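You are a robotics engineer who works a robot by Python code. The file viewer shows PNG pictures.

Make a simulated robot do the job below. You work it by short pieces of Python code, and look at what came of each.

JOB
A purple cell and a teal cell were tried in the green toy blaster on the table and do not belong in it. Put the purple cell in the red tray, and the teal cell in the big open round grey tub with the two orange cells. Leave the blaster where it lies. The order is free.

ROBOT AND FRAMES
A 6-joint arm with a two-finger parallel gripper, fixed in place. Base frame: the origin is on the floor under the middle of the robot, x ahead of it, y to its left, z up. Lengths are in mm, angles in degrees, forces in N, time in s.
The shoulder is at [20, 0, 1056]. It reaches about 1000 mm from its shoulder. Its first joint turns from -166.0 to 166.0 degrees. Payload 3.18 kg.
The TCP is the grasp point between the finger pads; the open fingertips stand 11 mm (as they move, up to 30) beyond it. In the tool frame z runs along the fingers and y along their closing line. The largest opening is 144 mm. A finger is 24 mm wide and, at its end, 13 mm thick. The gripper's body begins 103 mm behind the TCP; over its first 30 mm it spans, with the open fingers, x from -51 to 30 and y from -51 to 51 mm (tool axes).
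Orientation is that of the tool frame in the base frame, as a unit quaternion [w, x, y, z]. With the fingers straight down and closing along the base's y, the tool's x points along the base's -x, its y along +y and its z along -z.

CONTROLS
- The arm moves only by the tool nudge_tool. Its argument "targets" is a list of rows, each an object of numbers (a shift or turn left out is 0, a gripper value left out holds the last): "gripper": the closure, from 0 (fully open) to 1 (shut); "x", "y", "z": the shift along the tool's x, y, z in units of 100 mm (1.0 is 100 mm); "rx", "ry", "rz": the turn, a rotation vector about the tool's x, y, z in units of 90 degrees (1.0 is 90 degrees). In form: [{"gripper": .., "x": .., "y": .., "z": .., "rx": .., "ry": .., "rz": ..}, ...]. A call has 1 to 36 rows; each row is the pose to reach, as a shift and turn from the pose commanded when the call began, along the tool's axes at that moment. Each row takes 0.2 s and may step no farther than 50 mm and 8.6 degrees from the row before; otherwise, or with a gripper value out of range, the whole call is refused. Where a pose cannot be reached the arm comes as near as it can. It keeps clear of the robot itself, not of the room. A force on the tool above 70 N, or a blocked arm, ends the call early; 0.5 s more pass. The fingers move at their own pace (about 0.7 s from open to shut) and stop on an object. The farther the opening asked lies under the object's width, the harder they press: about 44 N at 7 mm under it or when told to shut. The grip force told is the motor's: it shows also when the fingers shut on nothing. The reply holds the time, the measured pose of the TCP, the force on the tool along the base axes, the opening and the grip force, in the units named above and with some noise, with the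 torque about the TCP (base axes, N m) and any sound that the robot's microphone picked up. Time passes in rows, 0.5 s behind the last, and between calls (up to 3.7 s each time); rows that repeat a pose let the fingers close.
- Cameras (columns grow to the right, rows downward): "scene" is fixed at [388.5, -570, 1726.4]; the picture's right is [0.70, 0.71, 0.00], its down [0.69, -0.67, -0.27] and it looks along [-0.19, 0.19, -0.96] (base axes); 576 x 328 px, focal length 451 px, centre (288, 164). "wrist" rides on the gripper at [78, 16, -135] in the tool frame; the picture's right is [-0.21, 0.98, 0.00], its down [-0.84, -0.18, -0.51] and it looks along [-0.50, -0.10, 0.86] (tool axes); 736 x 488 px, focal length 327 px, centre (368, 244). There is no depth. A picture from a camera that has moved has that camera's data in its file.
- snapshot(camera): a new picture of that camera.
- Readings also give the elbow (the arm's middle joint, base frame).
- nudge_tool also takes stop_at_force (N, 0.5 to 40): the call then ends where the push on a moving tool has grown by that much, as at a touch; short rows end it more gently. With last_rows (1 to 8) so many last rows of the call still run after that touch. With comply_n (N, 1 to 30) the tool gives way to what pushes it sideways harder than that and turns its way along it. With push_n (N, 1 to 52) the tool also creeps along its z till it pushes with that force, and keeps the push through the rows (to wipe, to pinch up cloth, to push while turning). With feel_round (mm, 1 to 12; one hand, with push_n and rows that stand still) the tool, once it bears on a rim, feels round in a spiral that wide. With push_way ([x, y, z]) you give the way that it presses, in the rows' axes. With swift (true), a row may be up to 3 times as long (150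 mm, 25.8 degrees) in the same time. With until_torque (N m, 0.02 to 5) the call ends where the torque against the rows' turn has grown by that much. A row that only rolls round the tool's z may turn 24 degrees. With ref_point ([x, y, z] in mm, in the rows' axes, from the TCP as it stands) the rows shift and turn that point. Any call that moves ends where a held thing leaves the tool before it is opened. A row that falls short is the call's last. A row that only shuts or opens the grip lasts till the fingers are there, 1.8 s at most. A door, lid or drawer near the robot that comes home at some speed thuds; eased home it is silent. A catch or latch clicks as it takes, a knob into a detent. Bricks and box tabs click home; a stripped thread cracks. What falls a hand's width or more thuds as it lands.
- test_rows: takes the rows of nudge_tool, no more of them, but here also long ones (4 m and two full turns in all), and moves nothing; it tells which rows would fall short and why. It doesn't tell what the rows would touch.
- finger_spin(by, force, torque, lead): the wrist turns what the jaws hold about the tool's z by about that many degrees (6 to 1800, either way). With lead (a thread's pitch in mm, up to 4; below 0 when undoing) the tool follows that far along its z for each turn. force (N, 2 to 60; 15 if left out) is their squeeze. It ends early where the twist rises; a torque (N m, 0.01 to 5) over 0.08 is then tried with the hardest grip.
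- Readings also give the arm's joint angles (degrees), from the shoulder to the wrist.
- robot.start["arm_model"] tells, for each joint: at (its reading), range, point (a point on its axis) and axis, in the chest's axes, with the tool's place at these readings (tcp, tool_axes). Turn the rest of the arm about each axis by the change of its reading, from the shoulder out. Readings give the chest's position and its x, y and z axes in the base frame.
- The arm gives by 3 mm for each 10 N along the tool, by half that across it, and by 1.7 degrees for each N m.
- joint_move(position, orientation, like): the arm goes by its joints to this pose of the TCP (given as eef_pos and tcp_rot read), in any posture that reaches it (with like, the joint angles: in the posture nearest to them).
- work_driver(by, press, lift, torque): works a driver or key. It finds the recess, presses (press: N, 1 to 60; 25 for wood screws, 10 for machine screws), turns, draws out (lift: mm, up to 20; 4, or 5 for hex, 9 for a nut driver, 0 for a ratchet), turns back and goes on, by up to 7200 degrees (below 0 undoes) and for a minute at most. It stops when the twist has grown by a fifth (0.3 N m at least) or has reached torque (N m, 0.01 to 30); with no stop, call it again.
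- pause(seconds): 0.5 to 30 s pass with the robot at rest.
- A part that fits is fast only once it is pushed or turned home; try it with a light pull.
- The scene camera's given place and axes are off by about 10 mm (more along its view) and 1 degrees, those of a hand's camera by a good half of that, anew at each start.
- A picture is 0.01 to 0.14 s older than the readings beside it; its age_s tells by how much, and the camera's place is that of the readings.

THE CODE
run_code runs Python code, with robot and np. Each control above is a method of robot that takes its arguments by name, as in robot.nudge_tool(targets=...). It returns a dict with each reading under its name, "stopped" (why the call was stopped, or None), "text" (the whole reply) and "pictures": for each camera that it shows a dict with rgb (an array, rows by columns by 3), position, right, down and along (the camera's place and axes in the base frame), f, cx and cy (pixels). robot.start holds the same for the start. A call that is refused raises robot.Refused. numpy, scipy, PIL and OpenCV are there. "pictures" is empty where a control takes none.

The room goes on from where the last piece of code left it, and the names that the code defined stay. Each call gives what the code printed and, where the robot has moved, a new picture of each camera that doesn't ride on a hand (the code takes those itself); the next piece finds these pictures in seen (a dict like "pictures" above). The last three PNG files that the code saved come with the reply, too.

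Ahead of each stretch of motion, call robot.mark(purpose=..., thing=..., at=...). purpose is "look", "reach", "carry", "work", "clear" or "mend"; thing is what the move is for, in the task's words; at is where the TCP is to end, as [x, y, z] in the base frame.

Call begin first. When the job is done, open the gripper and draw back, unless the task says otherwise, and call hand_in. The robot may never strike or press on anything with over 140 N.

Request:
begin()

```text
The code runs in /workdir/runs/start0.
time: 0.0
eef_pos: [71.3, -435.9, 968.5]
tcp_rot: [0.0, 0.0, 1.0, -0.001]
ft_force: [0.6, -1.1, 0.4]
torque: [-0.03, -0.01, 0.02]
width: 143.6
grip_force: 0.1
joint angles: [83.2, 17.6, 0.0, 111.9, 0.0, 50.4, -83.2]
elbow: [37.7, -156.9, 1417.8]
chest position: [0.0, 0.1, 1055.2]
chest axes: [[1.0, 0.0002, 0.0], [-0.0002, 1.0, 0.0], [0.0, 0.0, 1.0]]
at 0 s; pictures: scene
```

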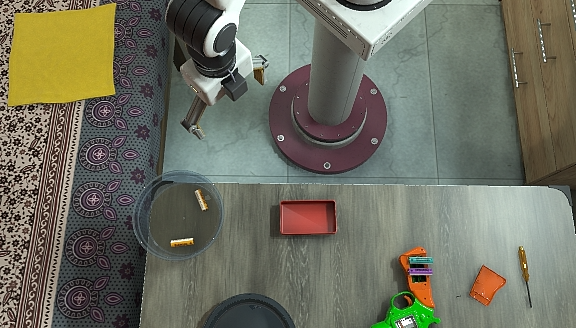

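```python
import numpy as np
from PIL import Image
s=robot.start
print({k:v for k,v in s.items() if k not in('pictures',)})
p=s['pictures']['scene']
print({k:v for k,v in p.items() if k!='rgb'})
im=Image.fromarray(p['rgb'])
im.resize((1728,984),Image.LANCZOS).save('a.png')
im.crop((360,228,480,328)).resize((1200,1000),Image.LANCZOS).save('b.png')
r=robot.snapshot(camera='wrist')
w=r['pictures']['wrist']
print({k:v for k,v in w.items() if k!='rgb'})
Image.fromarray(w['rgb']).save('c.png')
```

```text
{'stopped': None, 'text': 'time: 0.0\neef_pos: [71.3, -435.9, 968.5]\ntcp_rot: [0.0, 0.0, 1.0, -0.001]\nft_force: [0.6, -1.1, 0.4]\ntorque: [-0.03, -0.01, 0.02]\nwidth: 143.6\ngrip_force: 0.1\njoint angles: [83.2, 17.6, 0.0, 111.9, 0.0, 50.4, -83.2]\nelbow: [37.7, -156.9, 1417.8]\nchest position: [0.0, 0.1, 1055.2]\nchest axes: [[1.0, 0.0002, 0.0], [-0.0002, 1.0, 0.0], [0.0, 0.0, 1.0]]', 'time': 0.0, 'eef_pos': [71.3, -435.9, 968.5], 'tcp_rot': [0.0, 0.0, 1.0, -0.001], 'ft_force': [0.6, -1.1, 0.4], 'torque': [-0.03, -0.01, 0.02], 'width': 143.6, 'grip_force': 0.1, 'joint angles': [83.2, 17.6, 0.0, 111.9, 0.0, 50.4, -83.2], 'elbow': [37.7, -156.9, 1417.8], 'chest position': [0.0, 0.1, 1055.2], 'chest axes': [[1.0, 0.0002, 0.0], [-0.0002, 1.0, 0.0], [0.0, 0.0, 1.0]], 'arm_model': {'at': [83.15, 17.59, 0.0, 111.92, 0.0, 50.43, -83.19], 'range': [[-164.0, 164.0], [-84.0, 118.0], [0.0, 0.0], [2.0, 147.0], [-164.0, 164.0], [-115.0, 55.0], [-172.0, 172.0]], 'point': [[20.0, 0.0, -168.4], [20.0, 0.0, 0.0], [24.3, -35.4, 112.5], [38.5, -154.3, 363.5], [51.3, -261.0, 324.5], [72.4, -436.3, 178.9], [72.4, -436.3, 108.9]], 'axis': [[0.0, 0.0, -1.0], [0.9929, 0.1192, 0.0], [0.0, 0.0, 0.0], [0.9929, 0.1192, 0.0], [0.092, -0.766, -0.6363], [0.9929, 0.1192, 0.0], [0.0001, -0.0009, -1.0]], 'slides':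 [False, False, False, False, False, False, False], 'tcp': [72.4, -436.5, -87.1], 'tool_axes': [[-1.0, -0.0006, -0.0001], [-0.0006, 1.0, -0.0009], [0.0001, -0.0009, -1.0]]}}
{'position': array([ 388.5, -570. , 1726.4]), 'right': array([0.7   , 0.7142, 0.    ]), 'down': array([ 0.6873, -0.6736, -0.2717]), 'along': array([-0.194 ,  0.1902, -0.9624]), 'f': 450.6, 'cx': 288.0, 'cy': 164.0, 'age_s': 0.025}
{'position': array([  -5.5, -419.4, 1104.8]), 'right': array([ 2.074e-01,  9.783e-01, -8.000e-04]), 'down': array([ 0.8441, -0.1786,  0.5056]), 'along': array([ 0.4945, -0.1055, -0.8628]), 'f': 326.6, 'cx': 368.0, 'cy': 244.0, 'age_s': 0.032}
at 0 s; pictures: a.png, b.png, c.png
```

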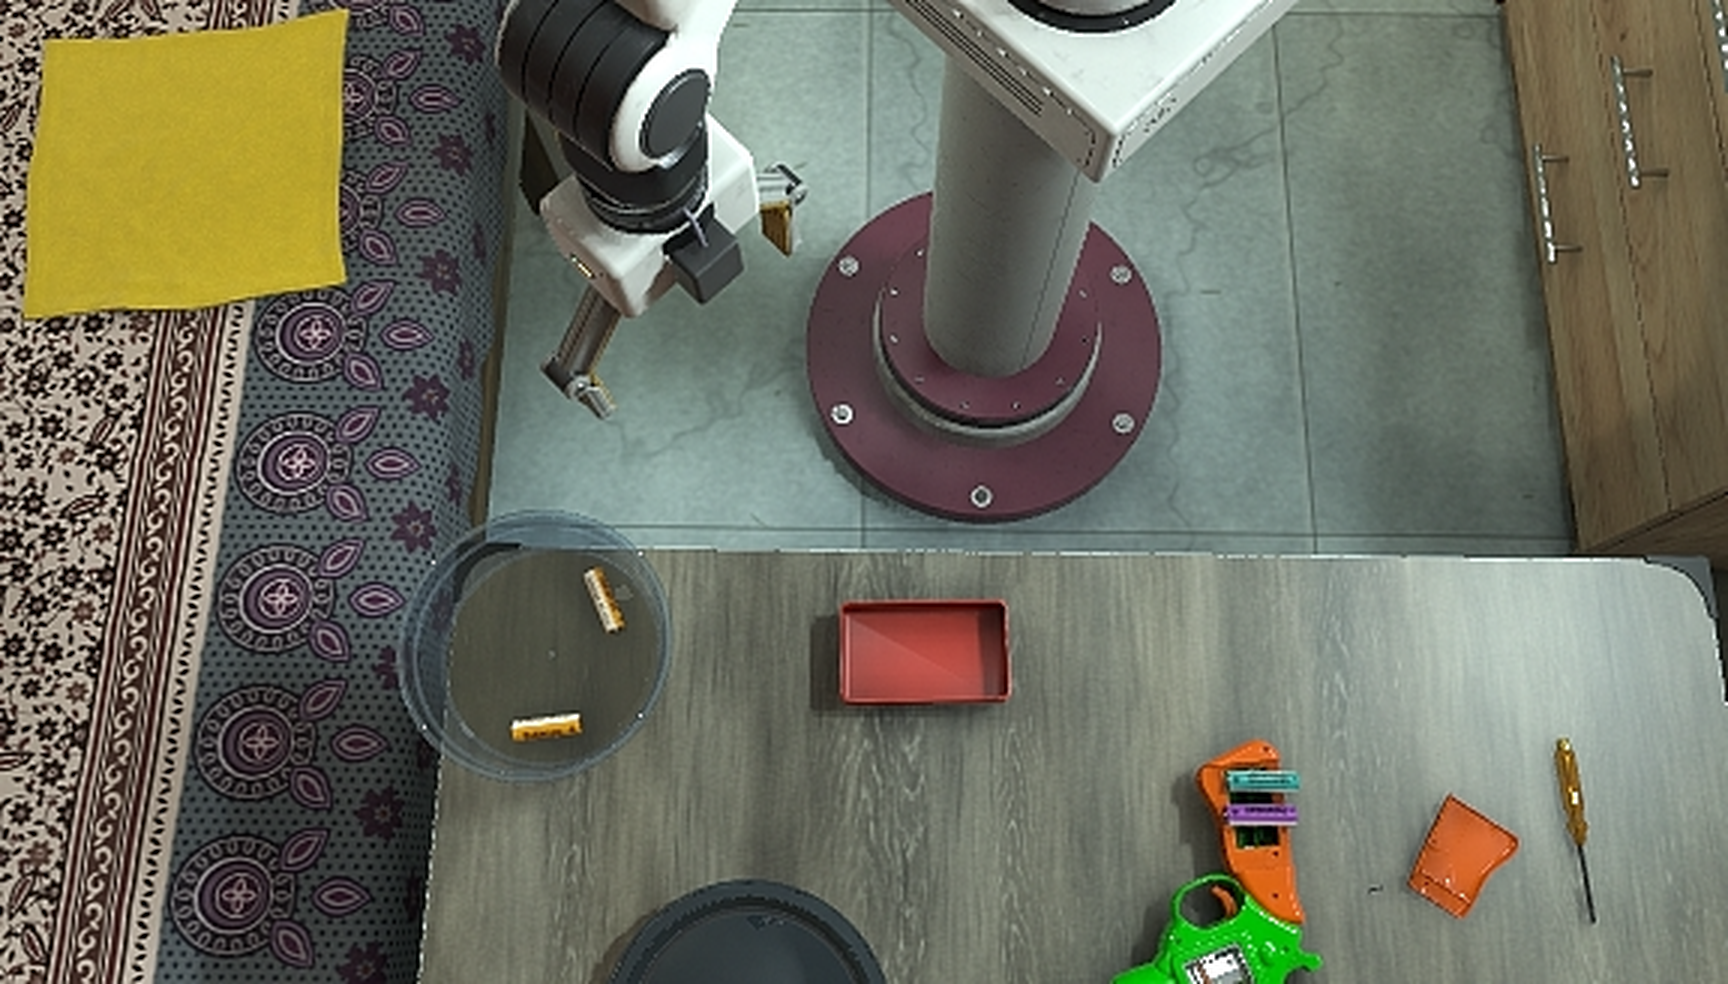

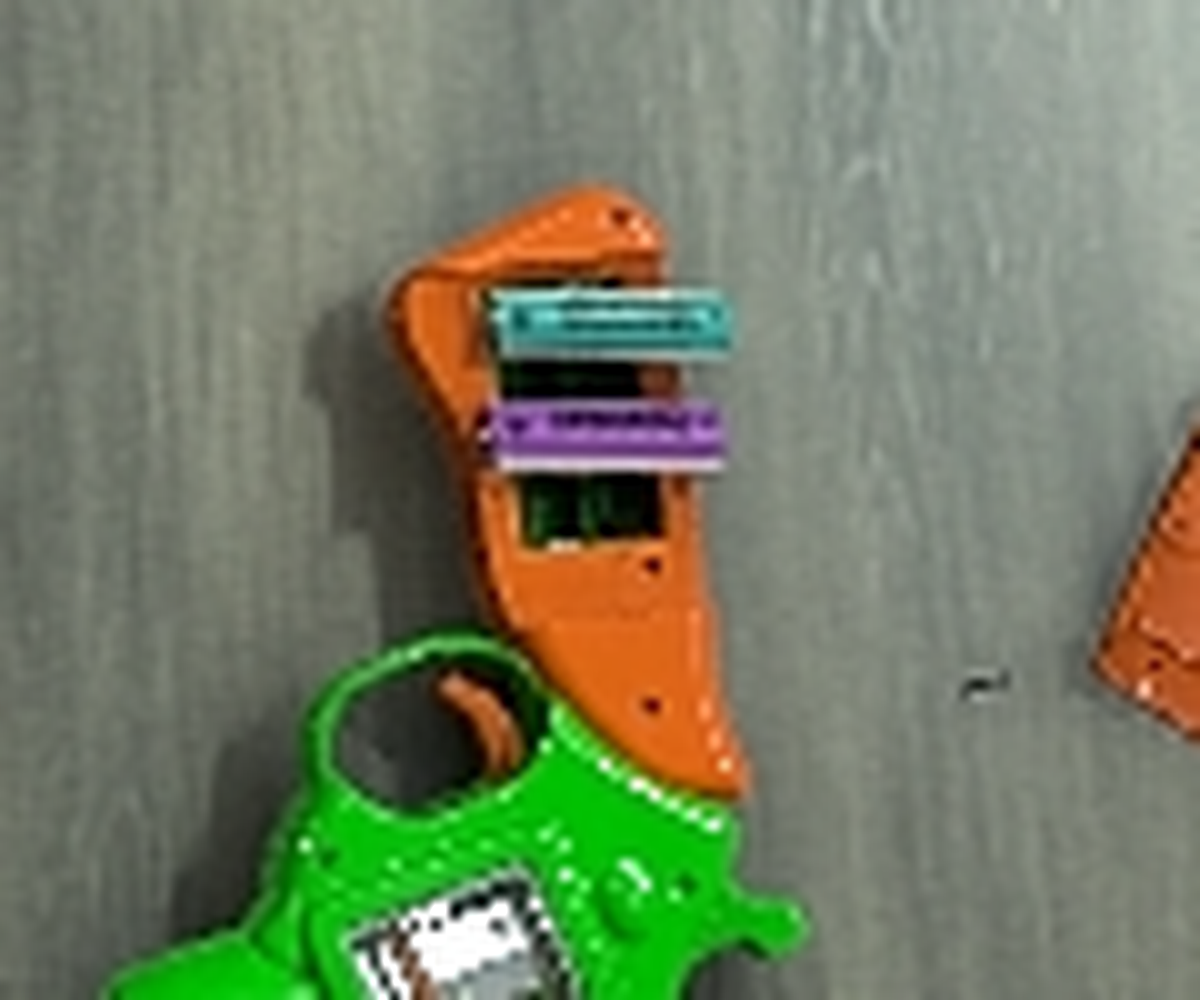

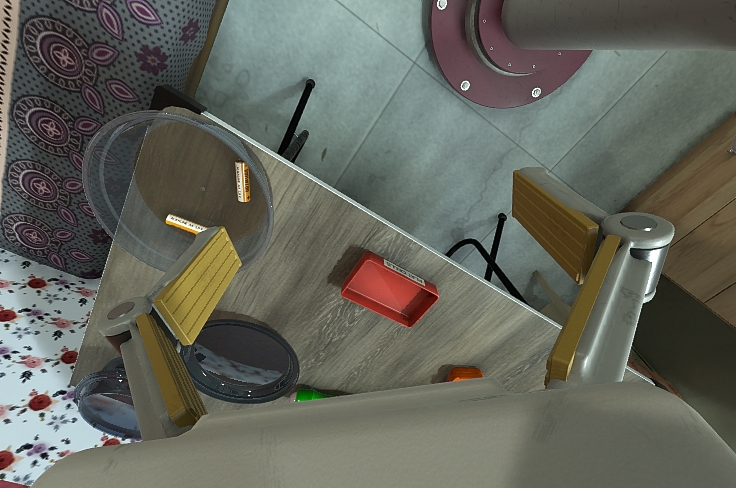

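```python
from scipy.spatial.transform import Rotation as Rot
def ray(p,u,v):
    d=p['along']+p['right']*(u-p['cx'])/p['f']+p['down']*(v-p['cy'])/p['f']
    return np.array(p['position'],float),d/np.linalg.norm(d)
def tri(*obs):
    A=np.zeros((3,3));b=np.zeros(3);R=[]
    for p,u,v in obs:
        o,d=ray(p,u,v);M=np.eye(3)-np.outer(d,d);A+=M;b+=M@o;R.append((o,M))
    x=np.linalg.solve(A,b)
    return x.round(1),[round(float(np.linalg.norm(M@(x-o))),1) for o,M in R]
def onz(p,u,v,z):
    o,d=ray(p,u,v);return (o+d*(z-o[2])/d[2]).round(1)
def proj(p,X):
    d=np.array(X)-p['position'];z=d@p['along']
    return np.array([p['cx']+p['f']*(d@p['right'])/z,p['cy']+p['f']*(d@p['down'])/z])
S0=p;W0=w
def crop(p,box,sc,name):
    im=Image.fromarray(p['rgb']).crop(box);im.resize((im.width*sc,im.height*sc),Image.BICUBIC).save(name)
for n,a,b in [('cell1',(201.5,199.5),(242.5,182)),('t1',(280,200.5),(364,250)),('t2',(335.5,200.5),(437,286)),('t3',(337,234),(410,327)),('t4',(280,234),(341,293)),('cell2end',(171,243.5),(167,218)),('bolt',(327,165.5),(465.5,85.5)),('bolt2',(374.5,141),(536,92))]:
    print(n,tri((S0,*a),(W0,*b)))
crop(W0,(60,70,320,290),4,'a.png');crop(W0,(300,220,520,410),5,'b.png');crop(S0,(120,160,350,270),6,'c.png')
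```

```text
cell1 (array([ 101.7, -580.8,  733.4]), [14.5, 14.5])
t1 (array([ 229.2, -459.2,  719.9]), [15.7, 15.7])
t2 (array([ 320.1, -366.4,  708.3]), [14.3, 14.3])
t3 (array([ 375.2, -420.3,  729.1]), [12.4, 12.4])
t4 (array([ 285.4, -509.2,  732. ]), [12.2, 12.2])
cell2end (array([ 127. , -691.9,  734. ]), [14.7, 14.7])
bolt (array([ 147.5, -123.8,  -43.2]), [12.3, 12.3])
bolt2 (array([213. ,  98. , -52.9]), [9.9, 9.9])
at 0 s; pictures: a.png, b.png, c.png
```

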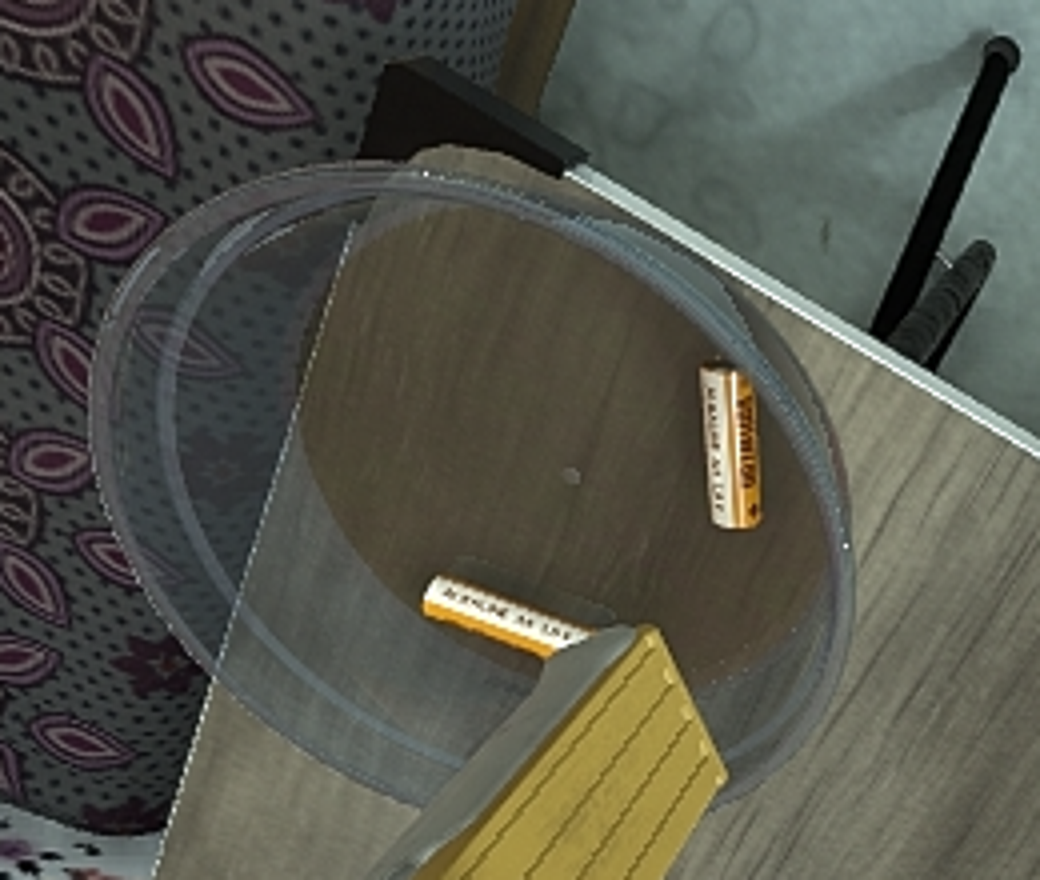

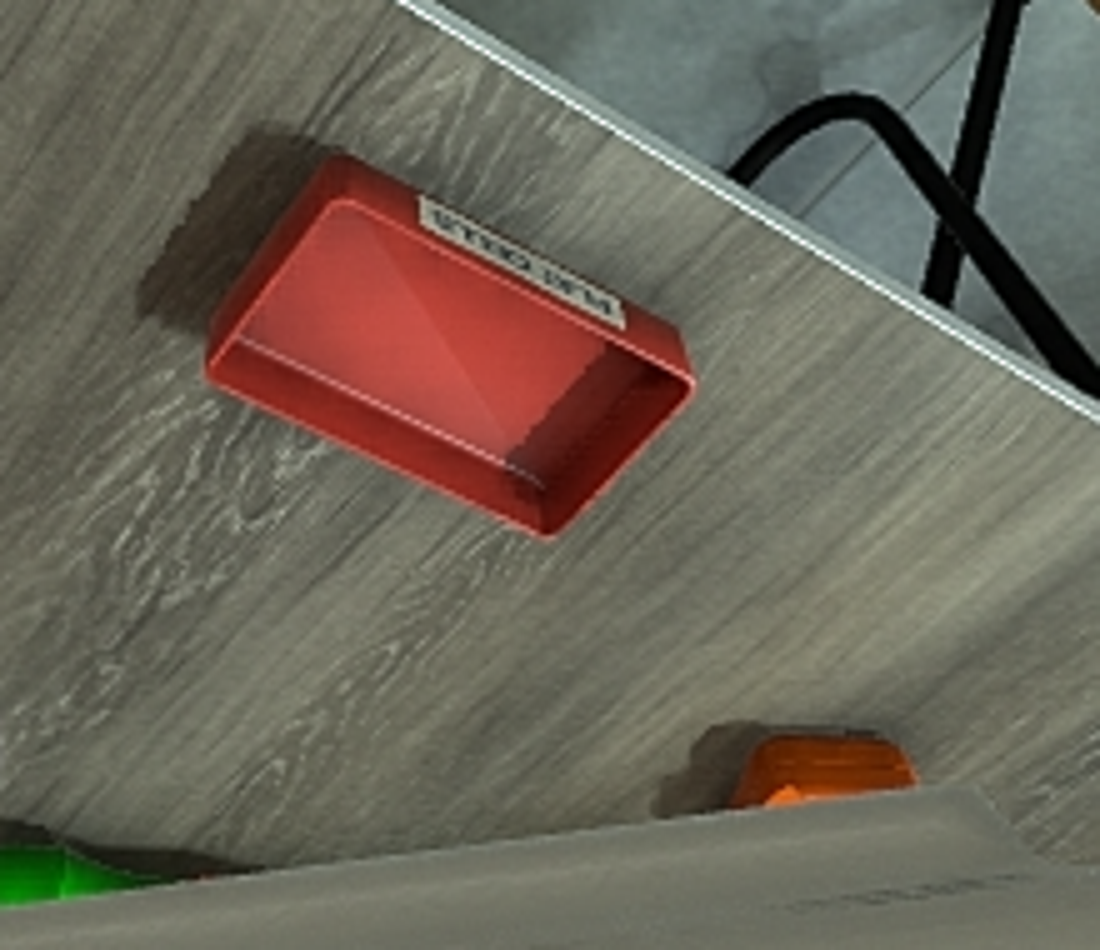

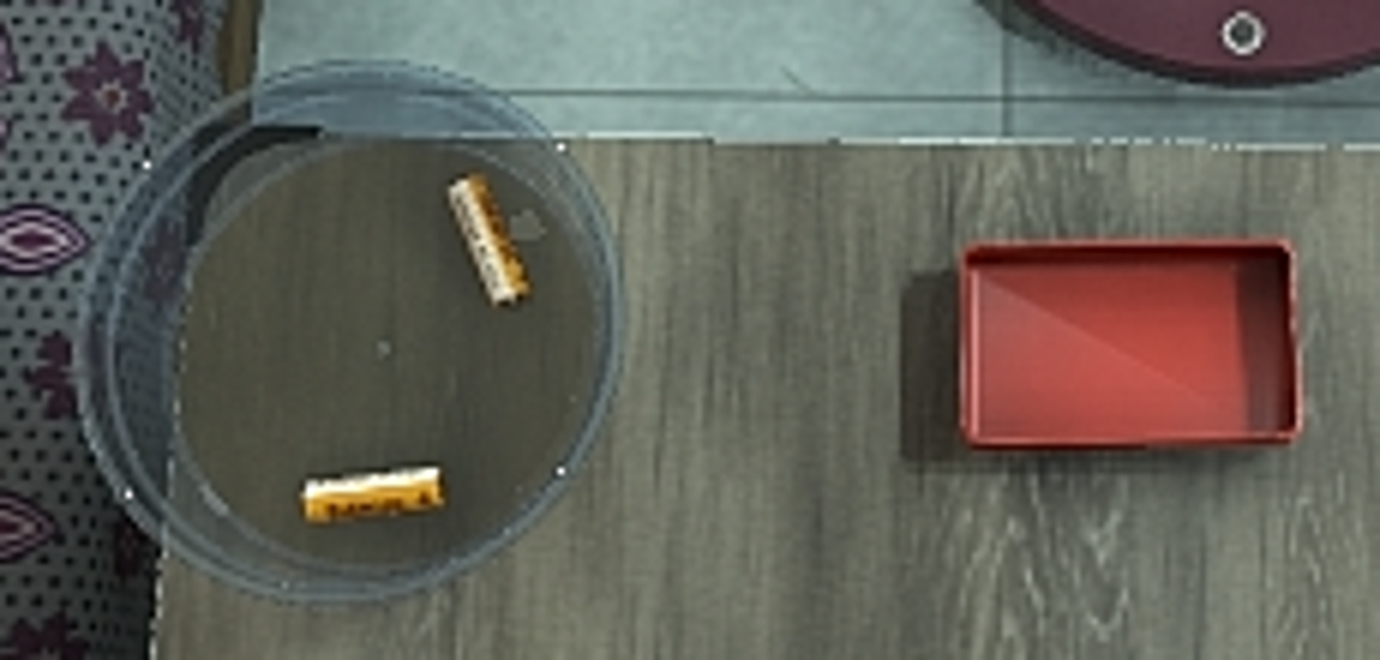

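```python
def q2R(q): return Rot.from_quat([q[1],q[2],q[3],q[0]])
def Rdown(yaw): return Rot.from_euler('z',yaw,degrees=True)*Rot.from_matrix(np.diag([-1.,1,-1]))
cmd={'p':np.array(s['eef_pos'],float),'R':q2R(s['tcp_rot']),'g':0.0}
def g_of(wd): return float(np.clip(1-wd/144,0,1))
def rows_for(poses):
    rows=[];Ri=cmd['R'].inv()
    for P,R,g in poses:
        d=Ri.apply(P-cmd['p'])/100;rv=(Ri*R).as_rotvec(degrees=True)/90
        rows.append(dict(gripper=float(g),x=float(d[0]),y=float(d[1]),z=float(d[2]),rx=float(rv[0]),ry=float(rv[1]),rz=float(rv[2])))
    return rows
def line(P,R=None,g=None,step=40,astep=7,nmin=2):
    P=np.array(P,float);R=cmd['R'] if R is None else R;g=cmd['g'] if g is None else g
    rv=(cmd['R'].inv()*R).as_rotvec()
    n=int(max(nmin,np.ceil(1.5*max(np.linalg.norm(P-cmd['p'])/step,np.degrees(np.linalg.norm(rv))/astep))))
    out=[]
    for i in range(1,n+1):
        t=i/n;t=t*t*(3-2*t)
        out.append((cmd['p']+(P-cmd['p'])*t,cmd['R']*Rot.from_rotvec(rv*t),cmd['g']+(g-cmd['g'])*t))
    return out
def run(poses,**kw):
    r=robot.nudge_tool(targets=rows_for(poses),**kw)
    if r['stopped']:
        cmd.update(p=np.array(r['eef_pos'],float),R=q2R(r['tcp_rot']),g=poses[-1][2])
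    else: cmd.update(p=poses[-1][0],R=poses[-1][1],g=poses[-1][2])
    print(r['text']);return r
shots=[]
def shot(name='c.png'):
    r=robot.snapshot(camera='wrist');w=r['pictures']['wrist'];w['eef']=np.array(r['eef_pos']);w['R']=q2R(r['tcp_rot']);w['width']=r['width']
    shots.append(w);Image.fromarray(w['rgb']).resize((1472,976),Image.BICUBIC).save(name);return w
print(onz(S0,421,260,780),onz(S0,420.5,271.5,780))
T=[530,-335,915]
ps=line(T,Rdown(-45),g_of(72),step=48)
print(robot.test_rows(targets=rows_for(ps))['text'])
robot.mark(purpose='reach',thing='purple cell',at=T)
r=run(ps)
W1=shot()
```

```text
[ 536.  -331.2  780. ] [ 550.5 -349.3  780. ]
would fall short: row 12, 13, 14, 15 (row 12: joint 5 at its end (1 is at the shoulder); short by 12.0 mm and 1.0 degrees; no clear posture reaches the last pose from here; it does with the tool turned by [-11.0, 11.0, 0.0] degrees about the base axes)
time: 3.3
eef_pos: [481.6, -342.1, 918.3]
tcp_rot: [0.007, 0.344, 0.939, -0.001]
ft_force: [0.2, 0.7, 0.6]
torque: [-0.02, 0.0, 0.0]
width: 75.1
grip_force: 0.1
joint angles: [36.6, 38.1, 0.0, 86.2, 0.1, 54.9, 3.6]
elbow: [240.3, -161.7, 1342.4]
out of reach, approached as far as the arm can: row 13 (row 13: joint 5 at its end (1 is at the shoulder); short by 26.0 mm and 3.0 degrees)
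joints allow a turn about the tool's z of: [160.0, -170.0]
chest position: [0.0, 0.1, 1055.2]
chest axes: [[1.0, 0.0, 0.0], [0.0, 1.0, 0.0], [0.0, 0.0, 1.0]]
Traceback (most recent call last):
  File "code3", line 37, in <module>
    W1=shot()
  File "code3", line 29, in shot
    r=robot.snapshot(camera='wrist');w=r['pictures']['wrist'];w['eef']=np.array(r['eef_pos']);w['R']=q2R(r['tcp_rot']);w['width']=r['width']
                                                                                ~^^^^^^^^^^^
KeyError: 'eef_pos'
at 3 s; pictures: scene
```

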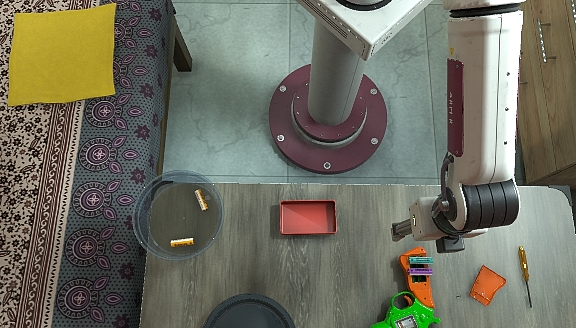

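```python
print(r['stopped'],cmd)
last=r
cmd.update(p=np.array(r['eef_pos'],float),R=q2R(r['tcp_rot']))
def run(poses,**kw):
    global last
    t=robot.test_rows(targets=rows_for(poses))['text']
    if 'would fall short' in t:
        print('NOT RUN',t);return None
    r=robot.nudge_tool(targets=rows_for(poses),**kw)
    if r['stopped'] or 'out of reach' in r['text']:
        cmd.update(p=np.array(r['eef_pos'],float),R=q2R(r['tcp_rot']),g=poses[-1][2])
    else: cmd.update(p=poses[-1][0],R=poses[-1][1],g=poses[-1][2])
    last=r;print(r['text']);return r
def shot(name='c.png'):
    r=robot.snapshot(camera='wrist');w=r['pictures']['wrist'];w['eef']=np.array(last['eef_pos']);w['R']=q2R(last['tcp_rot']);w['width']=last['width']
    shots.append(w);Image.fromarray(w['rgb']).resize((1472,976),Image.BICUBIC).save(name);return w
W1=shot()
print({k:v for k,v in W1.items() if k!='rgb'})
for P in ([536,-331,860],[550,-349,860],[550,-349,840],[550,-349,820],[550,-349,800],[550,-349,780]):
    print(P,robot.test_rows(targets=rows_for([(np.array(P,float),Rdown(-45),.5)]))['text'])
```

```text
None {'p': array([ 530., -335.,  915.]), 'R': Rotation.from_matrix(array([[-7.07106781e-01,  7.07106781e-01,  2.66129703e-19],
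                            [ 7.07106781e-01,  7.07106781e-01,  3.59178258e-19],
                            [ 6.57952639e-20,  4.42159499e-19, -1.00000000e+00]])), 'g': 0.5}
{'position': array([ 432.4, -279.3, 1053.1]), 'right': array([0.7898, 0.6134, 0.005 ]), 'down': array([ 0.5228, -0.6772,  0.5176]), 'along': array([ 0.3209, -0.4062, -0.8556]), 'f': 326.6, 'cx': 368.0, 'cy': 244.0, 'age_s': 0.038, 'eef': array([ 481.6, -342.1,  918.3]), 'R': Rotation.from_matrix(array([[-0.76325533,  0.64597688,  0.01245667],
                            [ 0.64594888,  0.76335132, -0.00669328],
                            [-0.01383252,  0.00293769, -0.99990001]])), 'width': 75.1}
[536, -331, 860] every row is in reach
[550, -349, 860] would fall short: row 1 (row 1: joint 5 at its end (1 is at the shoulder); short by 34.0 mm and 2.0 degrees; no clear posture reaches the last pose from here; it does with the tool turned by [-11.0, 11.0, 0.0] degrees about the base axes)
[550, -349, 840] every row is in reach
[550, -349, 820] every row is in reach
[550, -349, 800] every row is in reach
[550, -349, 780] every row is in reach
at 3 s; pictures: scene, c.png
```

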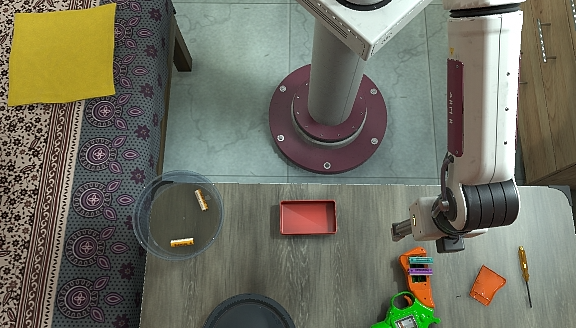

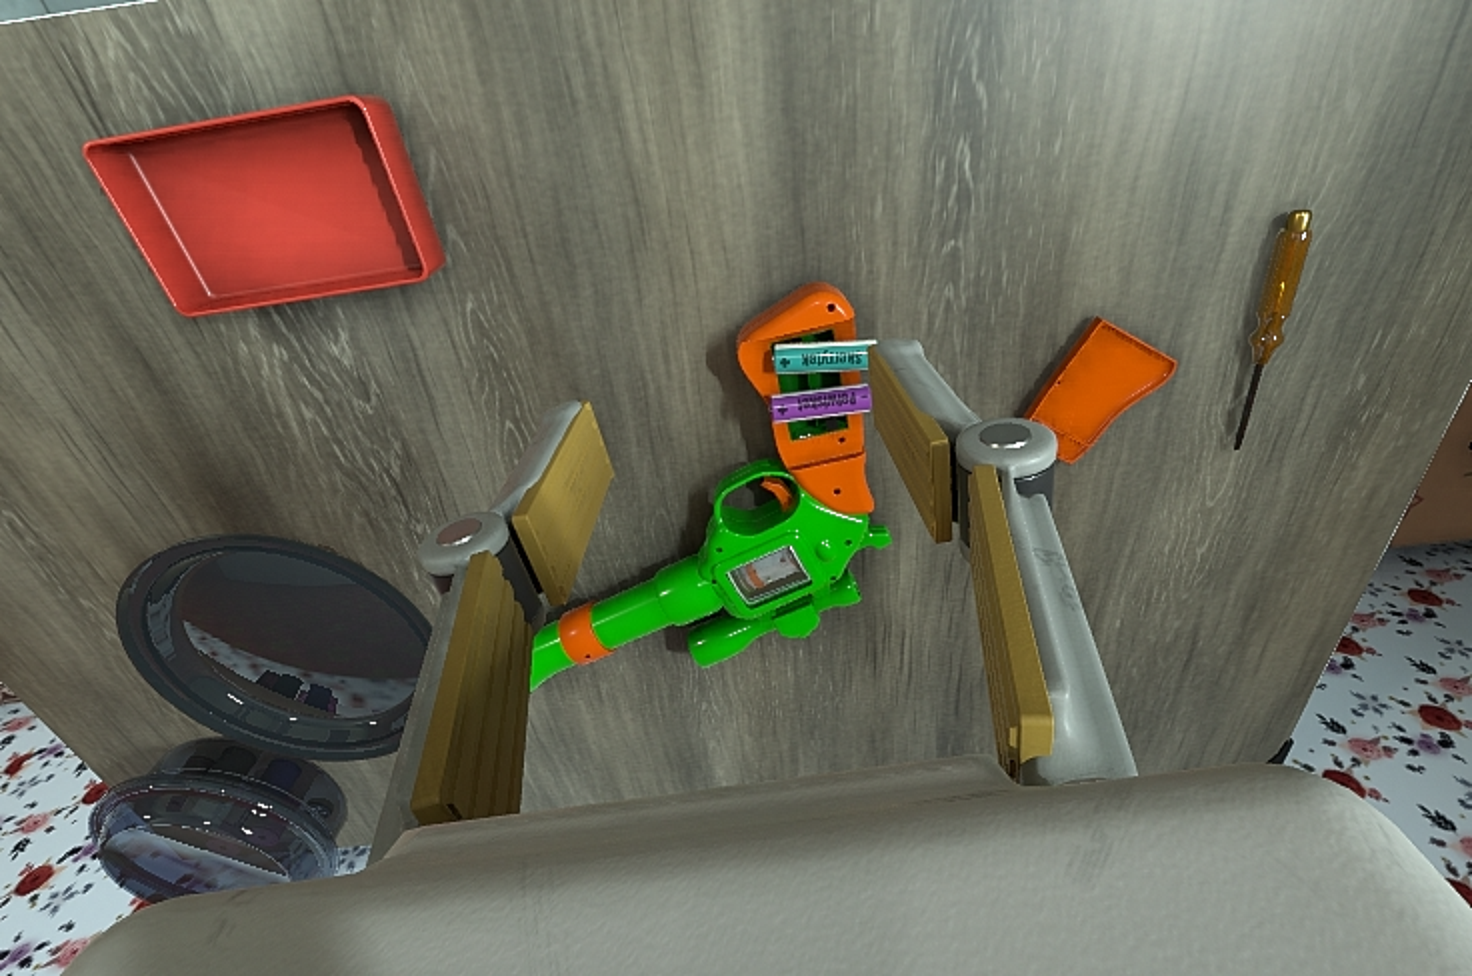

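```python
crop(W1,(355,130,475,240),10,'a.png');crop(W1,(30,35,235,170),7,'b.png')
S1=seen['scene']
crop(S1,(380,180,500,300),9,'c.png')
```

```text
at 3 s; pictures: a.png, b.png, c.png
```

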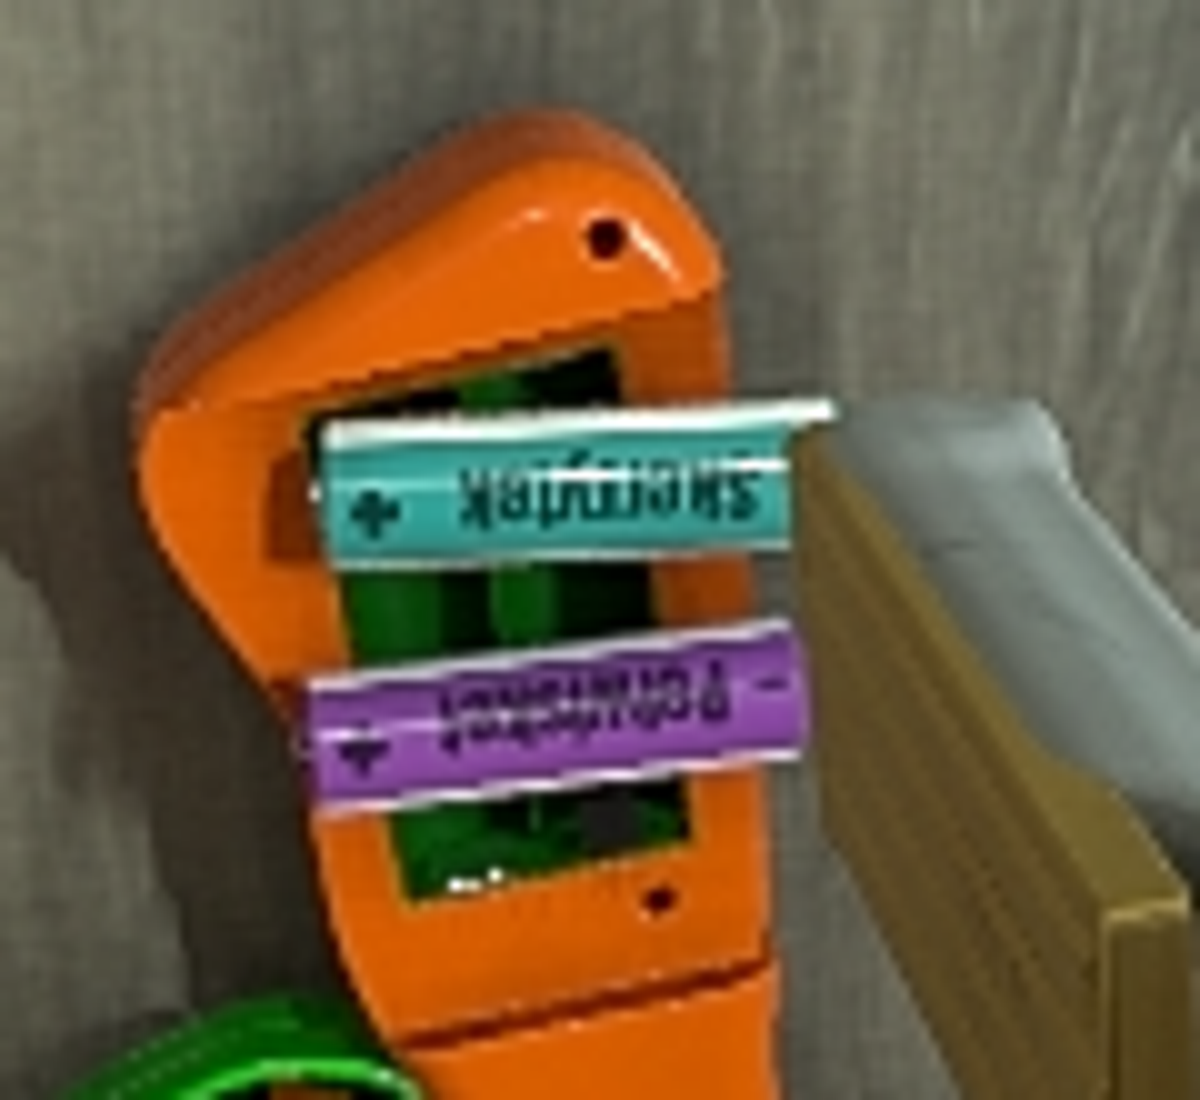

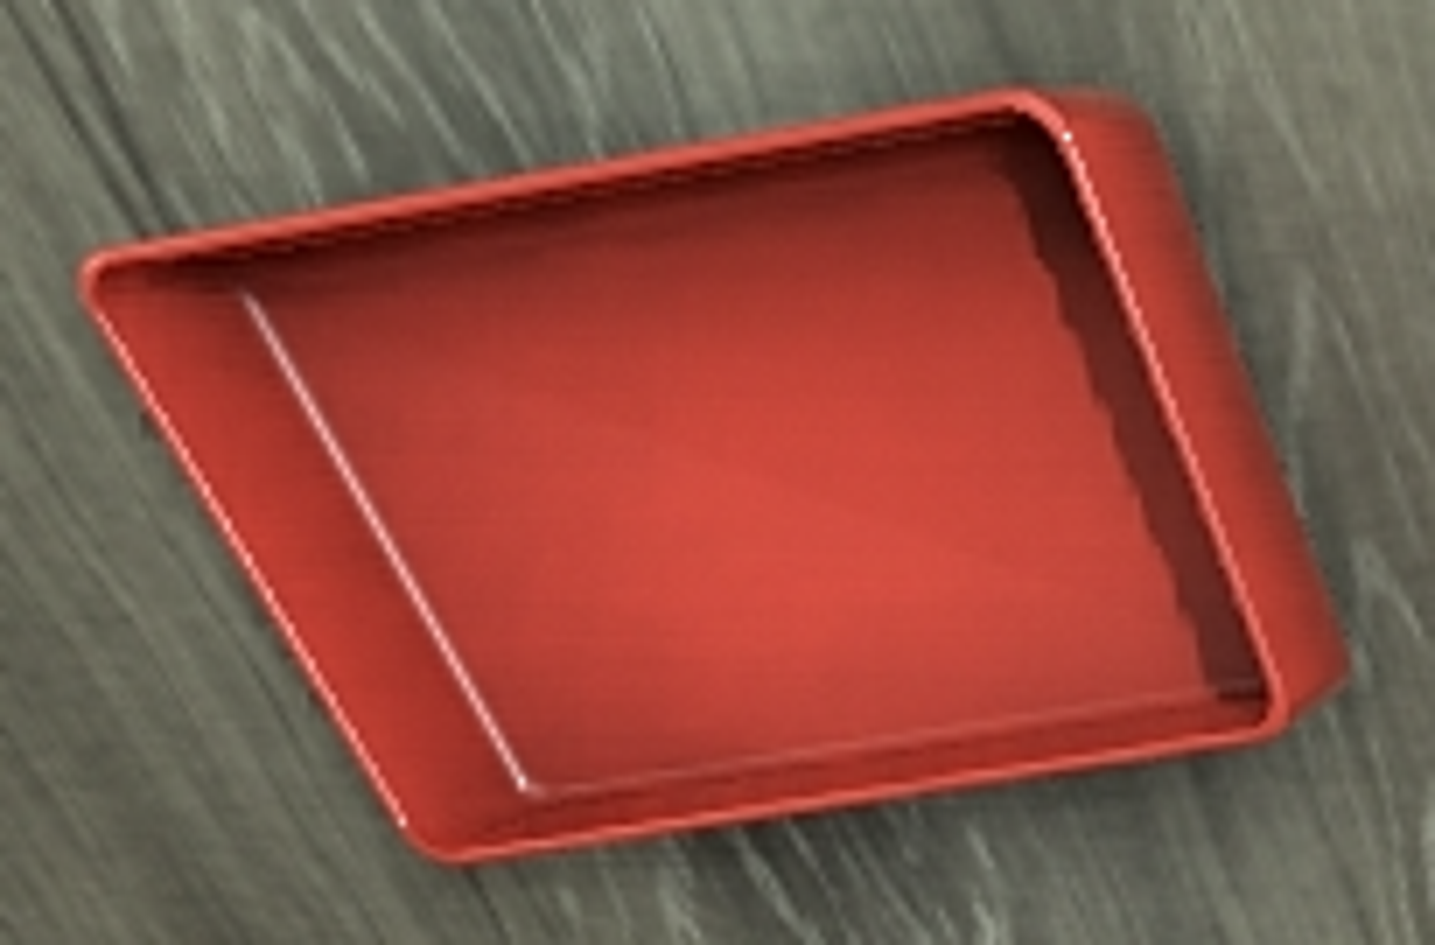

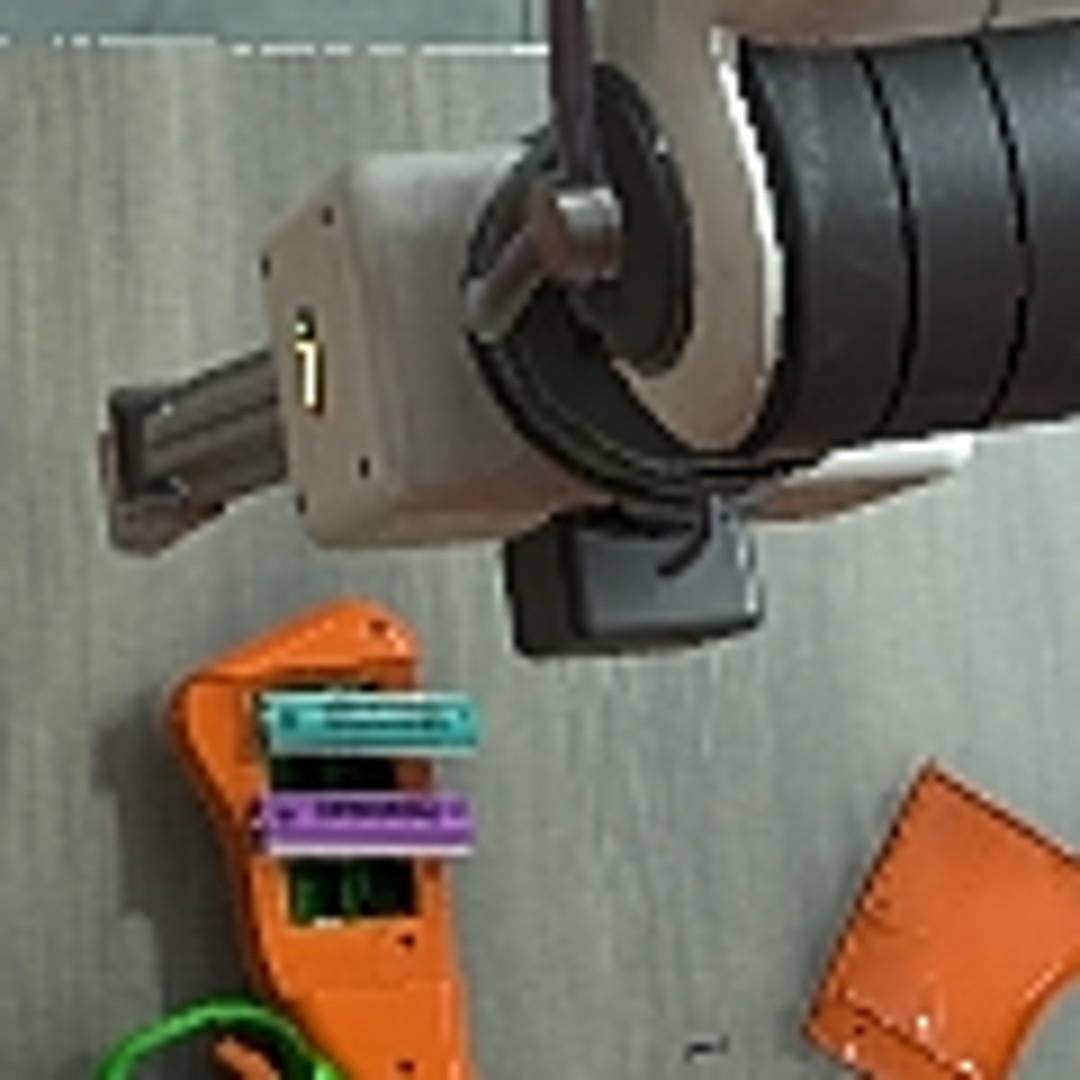

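```python
from scipy.optimize import least_squares
W0['eef']=np.array(s['eef_pos']);W0['R']=q2R(s['tcp_rot'])
def c(o,sc,u,v): return (o[0]+u/sc,o[1]+v/sc)
sa=lambda u,v:('S',)+c((120,160),6,u,v); sb=lambda u,v:('S',)+c((360,228),10,u,v); s3=lambda u,v:('S',u/3,v/3)
w0a=lambda u,v:('W0',)+c((300,220),5,u,v); w0b=lambda u,v:('W0',)+c((60,70),4,u,v)
w1a=lambda u,v:('W1',)+c((30,35),7,u,v); w1b=lambda u,v:('W1',)+c((355,130),10,u,v); w12=lambda u,v:('W1',u/2,v/2)
cams={'S':S0,'W0':W0,'W1':W1}
pts={'tTL':[sa(960,241),w0a(337,193),w1a(65,255)],'tTR':[sa(1296,240),w0a(700,382),w1a(1052,82)],
'tBR':[sa(1303,443),w0a(548,543),w1a(1298,737)],'tBL':[sa(962,448),w0a(202,376),w1a(425,872)],
'h1':[sb(620,217),w1b(605,238)],'h2':[sb(653,566),w1b(659,899)],'h3':[sb(652,706),w12(837,491)],'h4':[sb(686,885),w12(849,542)],'h5':[sb(326,855),w12(721,549)],
'tplus':[sb(520,322),w1b(375,513)],'pplus':[sb(518,426),w1b(364,750)],
'sdtip':[s3(1593,921),w12(1237,449)],'cov1':[s3(1452,795),w12(1099,317)],'cov2':[s3(1518,842),w12(1177,363)],
'b1':[s3(981,496),('W0',465.8,85.8)],'b2':[s3(1122,424),('W0',536.3,92.3)],'b3':[s3(842,413),('W0',442.3,4.3)],
'nub':[sa(384,348),w0b(572,475)],'oc1':[sa(488,240),w0b(731,447)]}
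def corr(p,x,wrist):
    q=dict(p)
    if wrist:
        R=p['R'];dR=R*Rot.from_rotvec(x[9:12],degrees=True)*R.inv();dp=R.apply(x[6:9])
    else: dR=Rot.from_rotvec(x[3:6],degrees=True);dp=x[0:3]
    q['position']=p['position']+dp
    for k in('right','down','along'): q[k]=dR.apply(p[k])
    return q
def BA(extra=None):
    names=list(pts)
    X0=np.concatenate([np.zeros(12)]+[tri(*[(cams[a],u,v) for a,u,v in pts[n]])[0] for n in names])
    def res(x):
        C={k:corr(p,x,k!='S') for k,p in cams.items()}
        o=list(x[0:3]/10)+list(x[3:6]/1)+list(x[6:9]/5)+list(x[9:12]/.6)
        P={n:x[12+3*i:15+3*i] for i,n in enumerate(names)}
        for n in names:
            for a,u,v in pts[n]: o+=list((proj(C[a],P[n])-[u,v])/0.5)
        z=np.array([P[n][2] for n in('tTL','tTR','tBR','tBL')]);o+=list((z-z.mean())/.5)
        z=np.array([P[n][2] for n in('b1','b2','b3')]);o+=list((z-z.mean())/1)
        rr=np.array([np.hypot(*P[n][:2]) for n in('b1','b2','b3')])
        if extra: o+=extra(x,P,C)
        return np.array(o)
    f=least_squares(res,X0,loss='soft_l1')
    x=f.x;P={n:x[12+3*i:15+3*i] for i,n in enumerate(names)};C={k:corr(p,x,k!='S') for k,p in cams.items()}
    print(x[:12].round(2),f.cost)
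    for n in names: print(n,P[n].round(1),[round(float(np.linalg.norm(proj(C[a],P[n])-[u,v])),1) for a,u,v in pts[n]])
    return x[:12],P,C
xc,P,C=BA()
```

```text
[  1.92 -20.22  14.09  -0.11   0.19   0.16  -2.89   0.09   2.17  -0.16
  -0.78  -0.39] 10.370330440025654
tTL [ 234.4 -466.9  739.4] [0.7, 0.1, 0.1]
tTR [ 320.  -376.9  739.4] [0.5, 0.6, 0.1]
tBR [ 374.4 -429.3  739.5] [0.5, 0.1, 0.2]
tBL [ 288.3 -519.4  739.5] [0.5, 1.3, 0.3]
h1 [ 528.4 -322.6  745.2] [0.0, 0.0]
h2 [ 582.5 -372.1  741.1] [0.0, 0.0]
h3 [ 599.7 -395.3  746.7] [0.2, 0.1]
h4 [ 628.9 -416.9  746.6] [0.2, 0.1]
h5 [ 573.  -466.1  747.1] [0.5, 0.2]
tplus [ 527.8 -355.7  749. ] [0.1, 0.1]
pplus [ 541.1 -373.8  755.2] [0.2, 0.1]
sdtip [ 774.6 -241.6  723.5] [0.3, 0.1]
cov1 [ 648.8 -244.   719.7] [0.6, 0.2]
cov2 [ 705.5 -232.9  716.8] [0.4, 0.1]
b1 [ 151.8 -152.6   41.3] [0.1, 0.1]
b2 [212.   52.1  41.3] [0.3, 0.1]
b3 [ -56.7 -203.5   41.4] [0.2, 0.1]
nub [ 105.2 -650.3  715.9] [0.2, 0.1]
oc1 [ 104.1 -594.   724.7] [0.1, 0.0]
at 3 s; pictures: none, as the robot has not moved
```

```python
def toolcam(p):
    Ri=p['R'].inv();q=dict(p);q['position']=Ri.apply(p['position']-p['eef'])
    for k in('right','down','along'): q[k]=Ri.apply(p[k])
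    return q
def ony(p,u,v,y):
    o,d=ray(p,u,v);return (o+d*(y-o[1])/d[1]).round(1)
for cam in (W1,C['W1']):
    t=toolcam(cam);print(t['position'])
    print(ony(t,434.4,172.7,37.5),ony(t,437,212,37.5),ony(t,293.5,200.5,-37.5),ony(t,307.5,238.5,-37.5))
for cam in (W0,C['W0']):
    t=toolcam(cam)
    print(ony(t,513,171,72),ony(t,512.5,214,72),ony(t,*c((60,70),4,655,627),-72),ony(t,*c((60,70),4,730,778),-72))
k=C['W1']
for n,a in dict(pl_t=(305,680),pl_b=(325,820),pr_t=(795,617),pr_b=(805,760),tl_t=(320,423),tl_b=(335,575),tr_t=(835,398),tr_b=(790,550)).items():
    print(n,onz(k,*c((355,130),10,*a),747))
crop(W1,(250,160,490,310),6,'a.png')
```

```text
[  76.25312852   16.55240049 -135.81972769]
[20.4 37.5 18.1] [-4.2 37.5 24.9] [ 16.7 -37.5  29. ] [ -8.2 -37.5  30.1]
[  73.36539783   16.6467024  -133.64666028]
[17.9 37.5 13.1] [-5.  37.5 18. ] [ 10.1 -37.5  33.5] [-15.6 -37.5  34.8]
[16.9 72.  10.4] [-5.3 72.  10.4] [ 16.7 -72.   12.9] [ -7.3 -72.   13.1]
[13.4 72.   9.3] [-8.2 72.   8.5] [ 10.6 -72.   16. ] [-13.9 -72.   16.2]
pl_t [ 534.4 -374.1  747. ]
pl_b [ 546.1 -384.8  747. ]
pr_t [ 568.7 -338.7  747. ]
pr_b [ 580.5 -349.4  747. ]
tl_t [ 518.3 -352.6  747. ]
tl_b [ 529.5 -363.6  747. ]
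tr_t [ 555.8 -320.1  747. ]
tr_b [ 563.3 -333.9  747. ]
at 3 s; pictures: a.png
```

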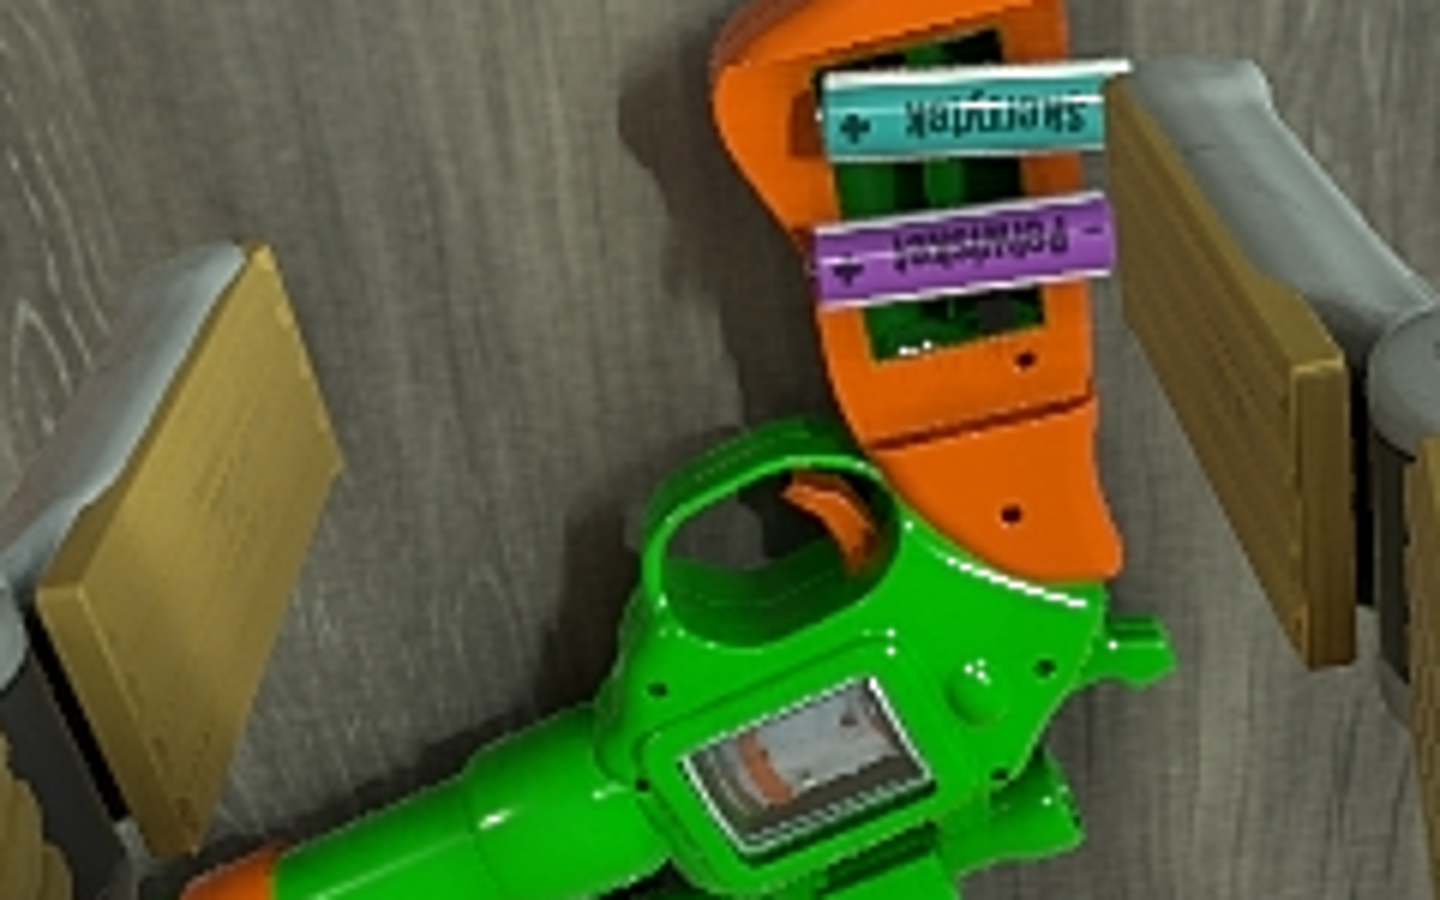

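```python
fo={'W0':(143.6,[((1,1),(513,171)),((-1,1),(512.5,214)),((1,-1),c((60,70),4,655,627)),((-1,-1),c((60,70),4,730,778))]),
    'W1':(75.1,[((1,1),(434.2,172.8)),((-1,1),(437.2,212.5)),((1,-1),c((250,160),6,268,243)),((-1,-1),c((250,160),6,345,467))])}
def extra(x,P,C):
    o=[]
    for k,(wd,L) in fo.items():
        t=toolcam(C[k])
        # free half width and tip depth per picture
        A=[];b=[]
        for (sx,sy),(u,v) in L:
            oo,d=ray(t,u,v);M=np.eye(3)-np.outer(d,d)
            A.append(M@np.array([[0,0],[sy,0],[0,1.]]));b.append(M@(oo-np.array([11.8*sx,0,0])))
        A=np.vstack(A);b=np.concatenate(b);sol=np.linalg.lstsq(A,b,rcond=None)[0]
        o+=list((A@sol-b)/.6);o.append((sol[0]-wd/2)/1.0)
        if k=='W0': o.append((sol[1]-11)/1)
        extra.sol[k]=sol
    return o
extra.sol={}
xc,P,C=BA(extra);print(extra.sol)
k=C['W1'];zc=P['pplus'][2]-7
E={n:onz(k,*c((355,130),10,*a),zc) for n,a in dict(pl_t=(305,680),pl_b=(325,820),pr_t=(795,617),pr_b=(805,760)).items()}
print(E,np.mean(list(E.values()),0))
ps=line([555,-360,815],Rdown(-44),g_of(70))
print(len(ps),robot.test_rows(targets=rows_for(ps))['text'])
```

```text
[  2.49 -24.75  14.34   0.13   0.26   0.25  -3.39  -2.53  -0.13  -0.39
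  -0.64  -0.44] 12.438563431219297
tTL [ 233.8 -467.6  741.3] [0.7, 0.2, 0.2]
tTR [ 319.1 -377.8  741.4] [0.5, 0.6, 0.2]
tBR [ 373.4 -430.1  741.4] [0.6, 0.1, 0.2]
tBL [ 287.7 -519.9  741.3] [0.6, 1.1, 0.2]
h1 [ 527.1 -323.3  748. ] [0.0, 0.0]
h2 [ 581.2 -372.6  743.7] [0.0, 0.0]
h3 [ 598.4 -395.9  749.1] [0.2, 0.1]
h4 [ 627.6 -417.3  748.9] [0.2, 0.1]
h5 [ 571.8 -466.5  749.1] [0.5, 0.2]
tplus [ 526.5 -356.4  751.6] [0.1, 0.1]
pplus [ 539.9 -374.4  757.7] [0.2, 0.1]
sdtip [ 772.5 -242.2  727.1] [0.2, 0.1]
cov1 [ 647.1 -244.7  723.2] [0.5, 0.2]
cov2 [ 703.6 -233.6  720.5] [0.4, 0.1]
b1 [ 149.6 -150.6   43.8] [0.1, 0.1]
b2 [209.7  54.4  43.7] [0.2, 0.1]
b3 [ -59.  -201.7   43.8] [0.1, 0.1]
nub [ 104.9 -651.   717.4] [0.2, 0.1]
oc1 [ 103.8 -594.9  726.4] [0.1, 0.0]
{'W0': array([71.91625272, 11.08988892]), 'W1': array([37.40666514, 26.96409536])}
{'pl_t': array([ 532.8, -374.4,  750.7]), 'pl_b': array([ 544.4, -385. ,  750.7]), 'pr_t': array([ 566.9, -339.2,  750.7]), 'pr_b': array([ 578.7, -349.8,  750.7])} [ 555.7 -362.1  750.7]
5 every row is in reach
at 3 s; pictures: scene
```

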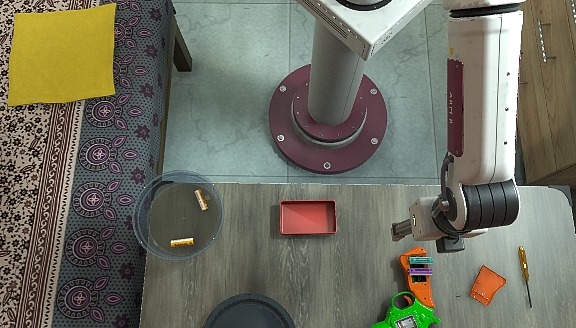

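```python
T=[556,-362,812]
robot.mark(purpose='reach',thing='purple cell',at=T)
r=run(line(T,Rdown(-44),g_of(68),step=32))
W2=shot();crop(W2,(270,130,470,280),7,'a.png')
```

```text
time: 5.3
eef_pos: [555.6, -366.0, 811.5]
tcp_rot: [0.0, 0.375, 0.927, -0.001]
ft_force: [0.0, 0.1, 0.0]
torque: [0.01, -0.04, -0.01]
width: 68.3
grip_force: 0.0
joint angles: [34.2, 56.9, 0.0, 68.0, -0.1, 55.2, 9.7]
elbow: [310.3, -196.8, 1241.3]
joints allow a turn about the tool's z of: [160.0, -180.0]
chest position: [0.0, 0.1, 1055.2]
chest axes: [[1.0, 0.0, 0.0], [0.0, 1.0, 0.0], [0.0, 0.0, 1.0]]
at 5 s; pictures: scene, c.png, a.png
```

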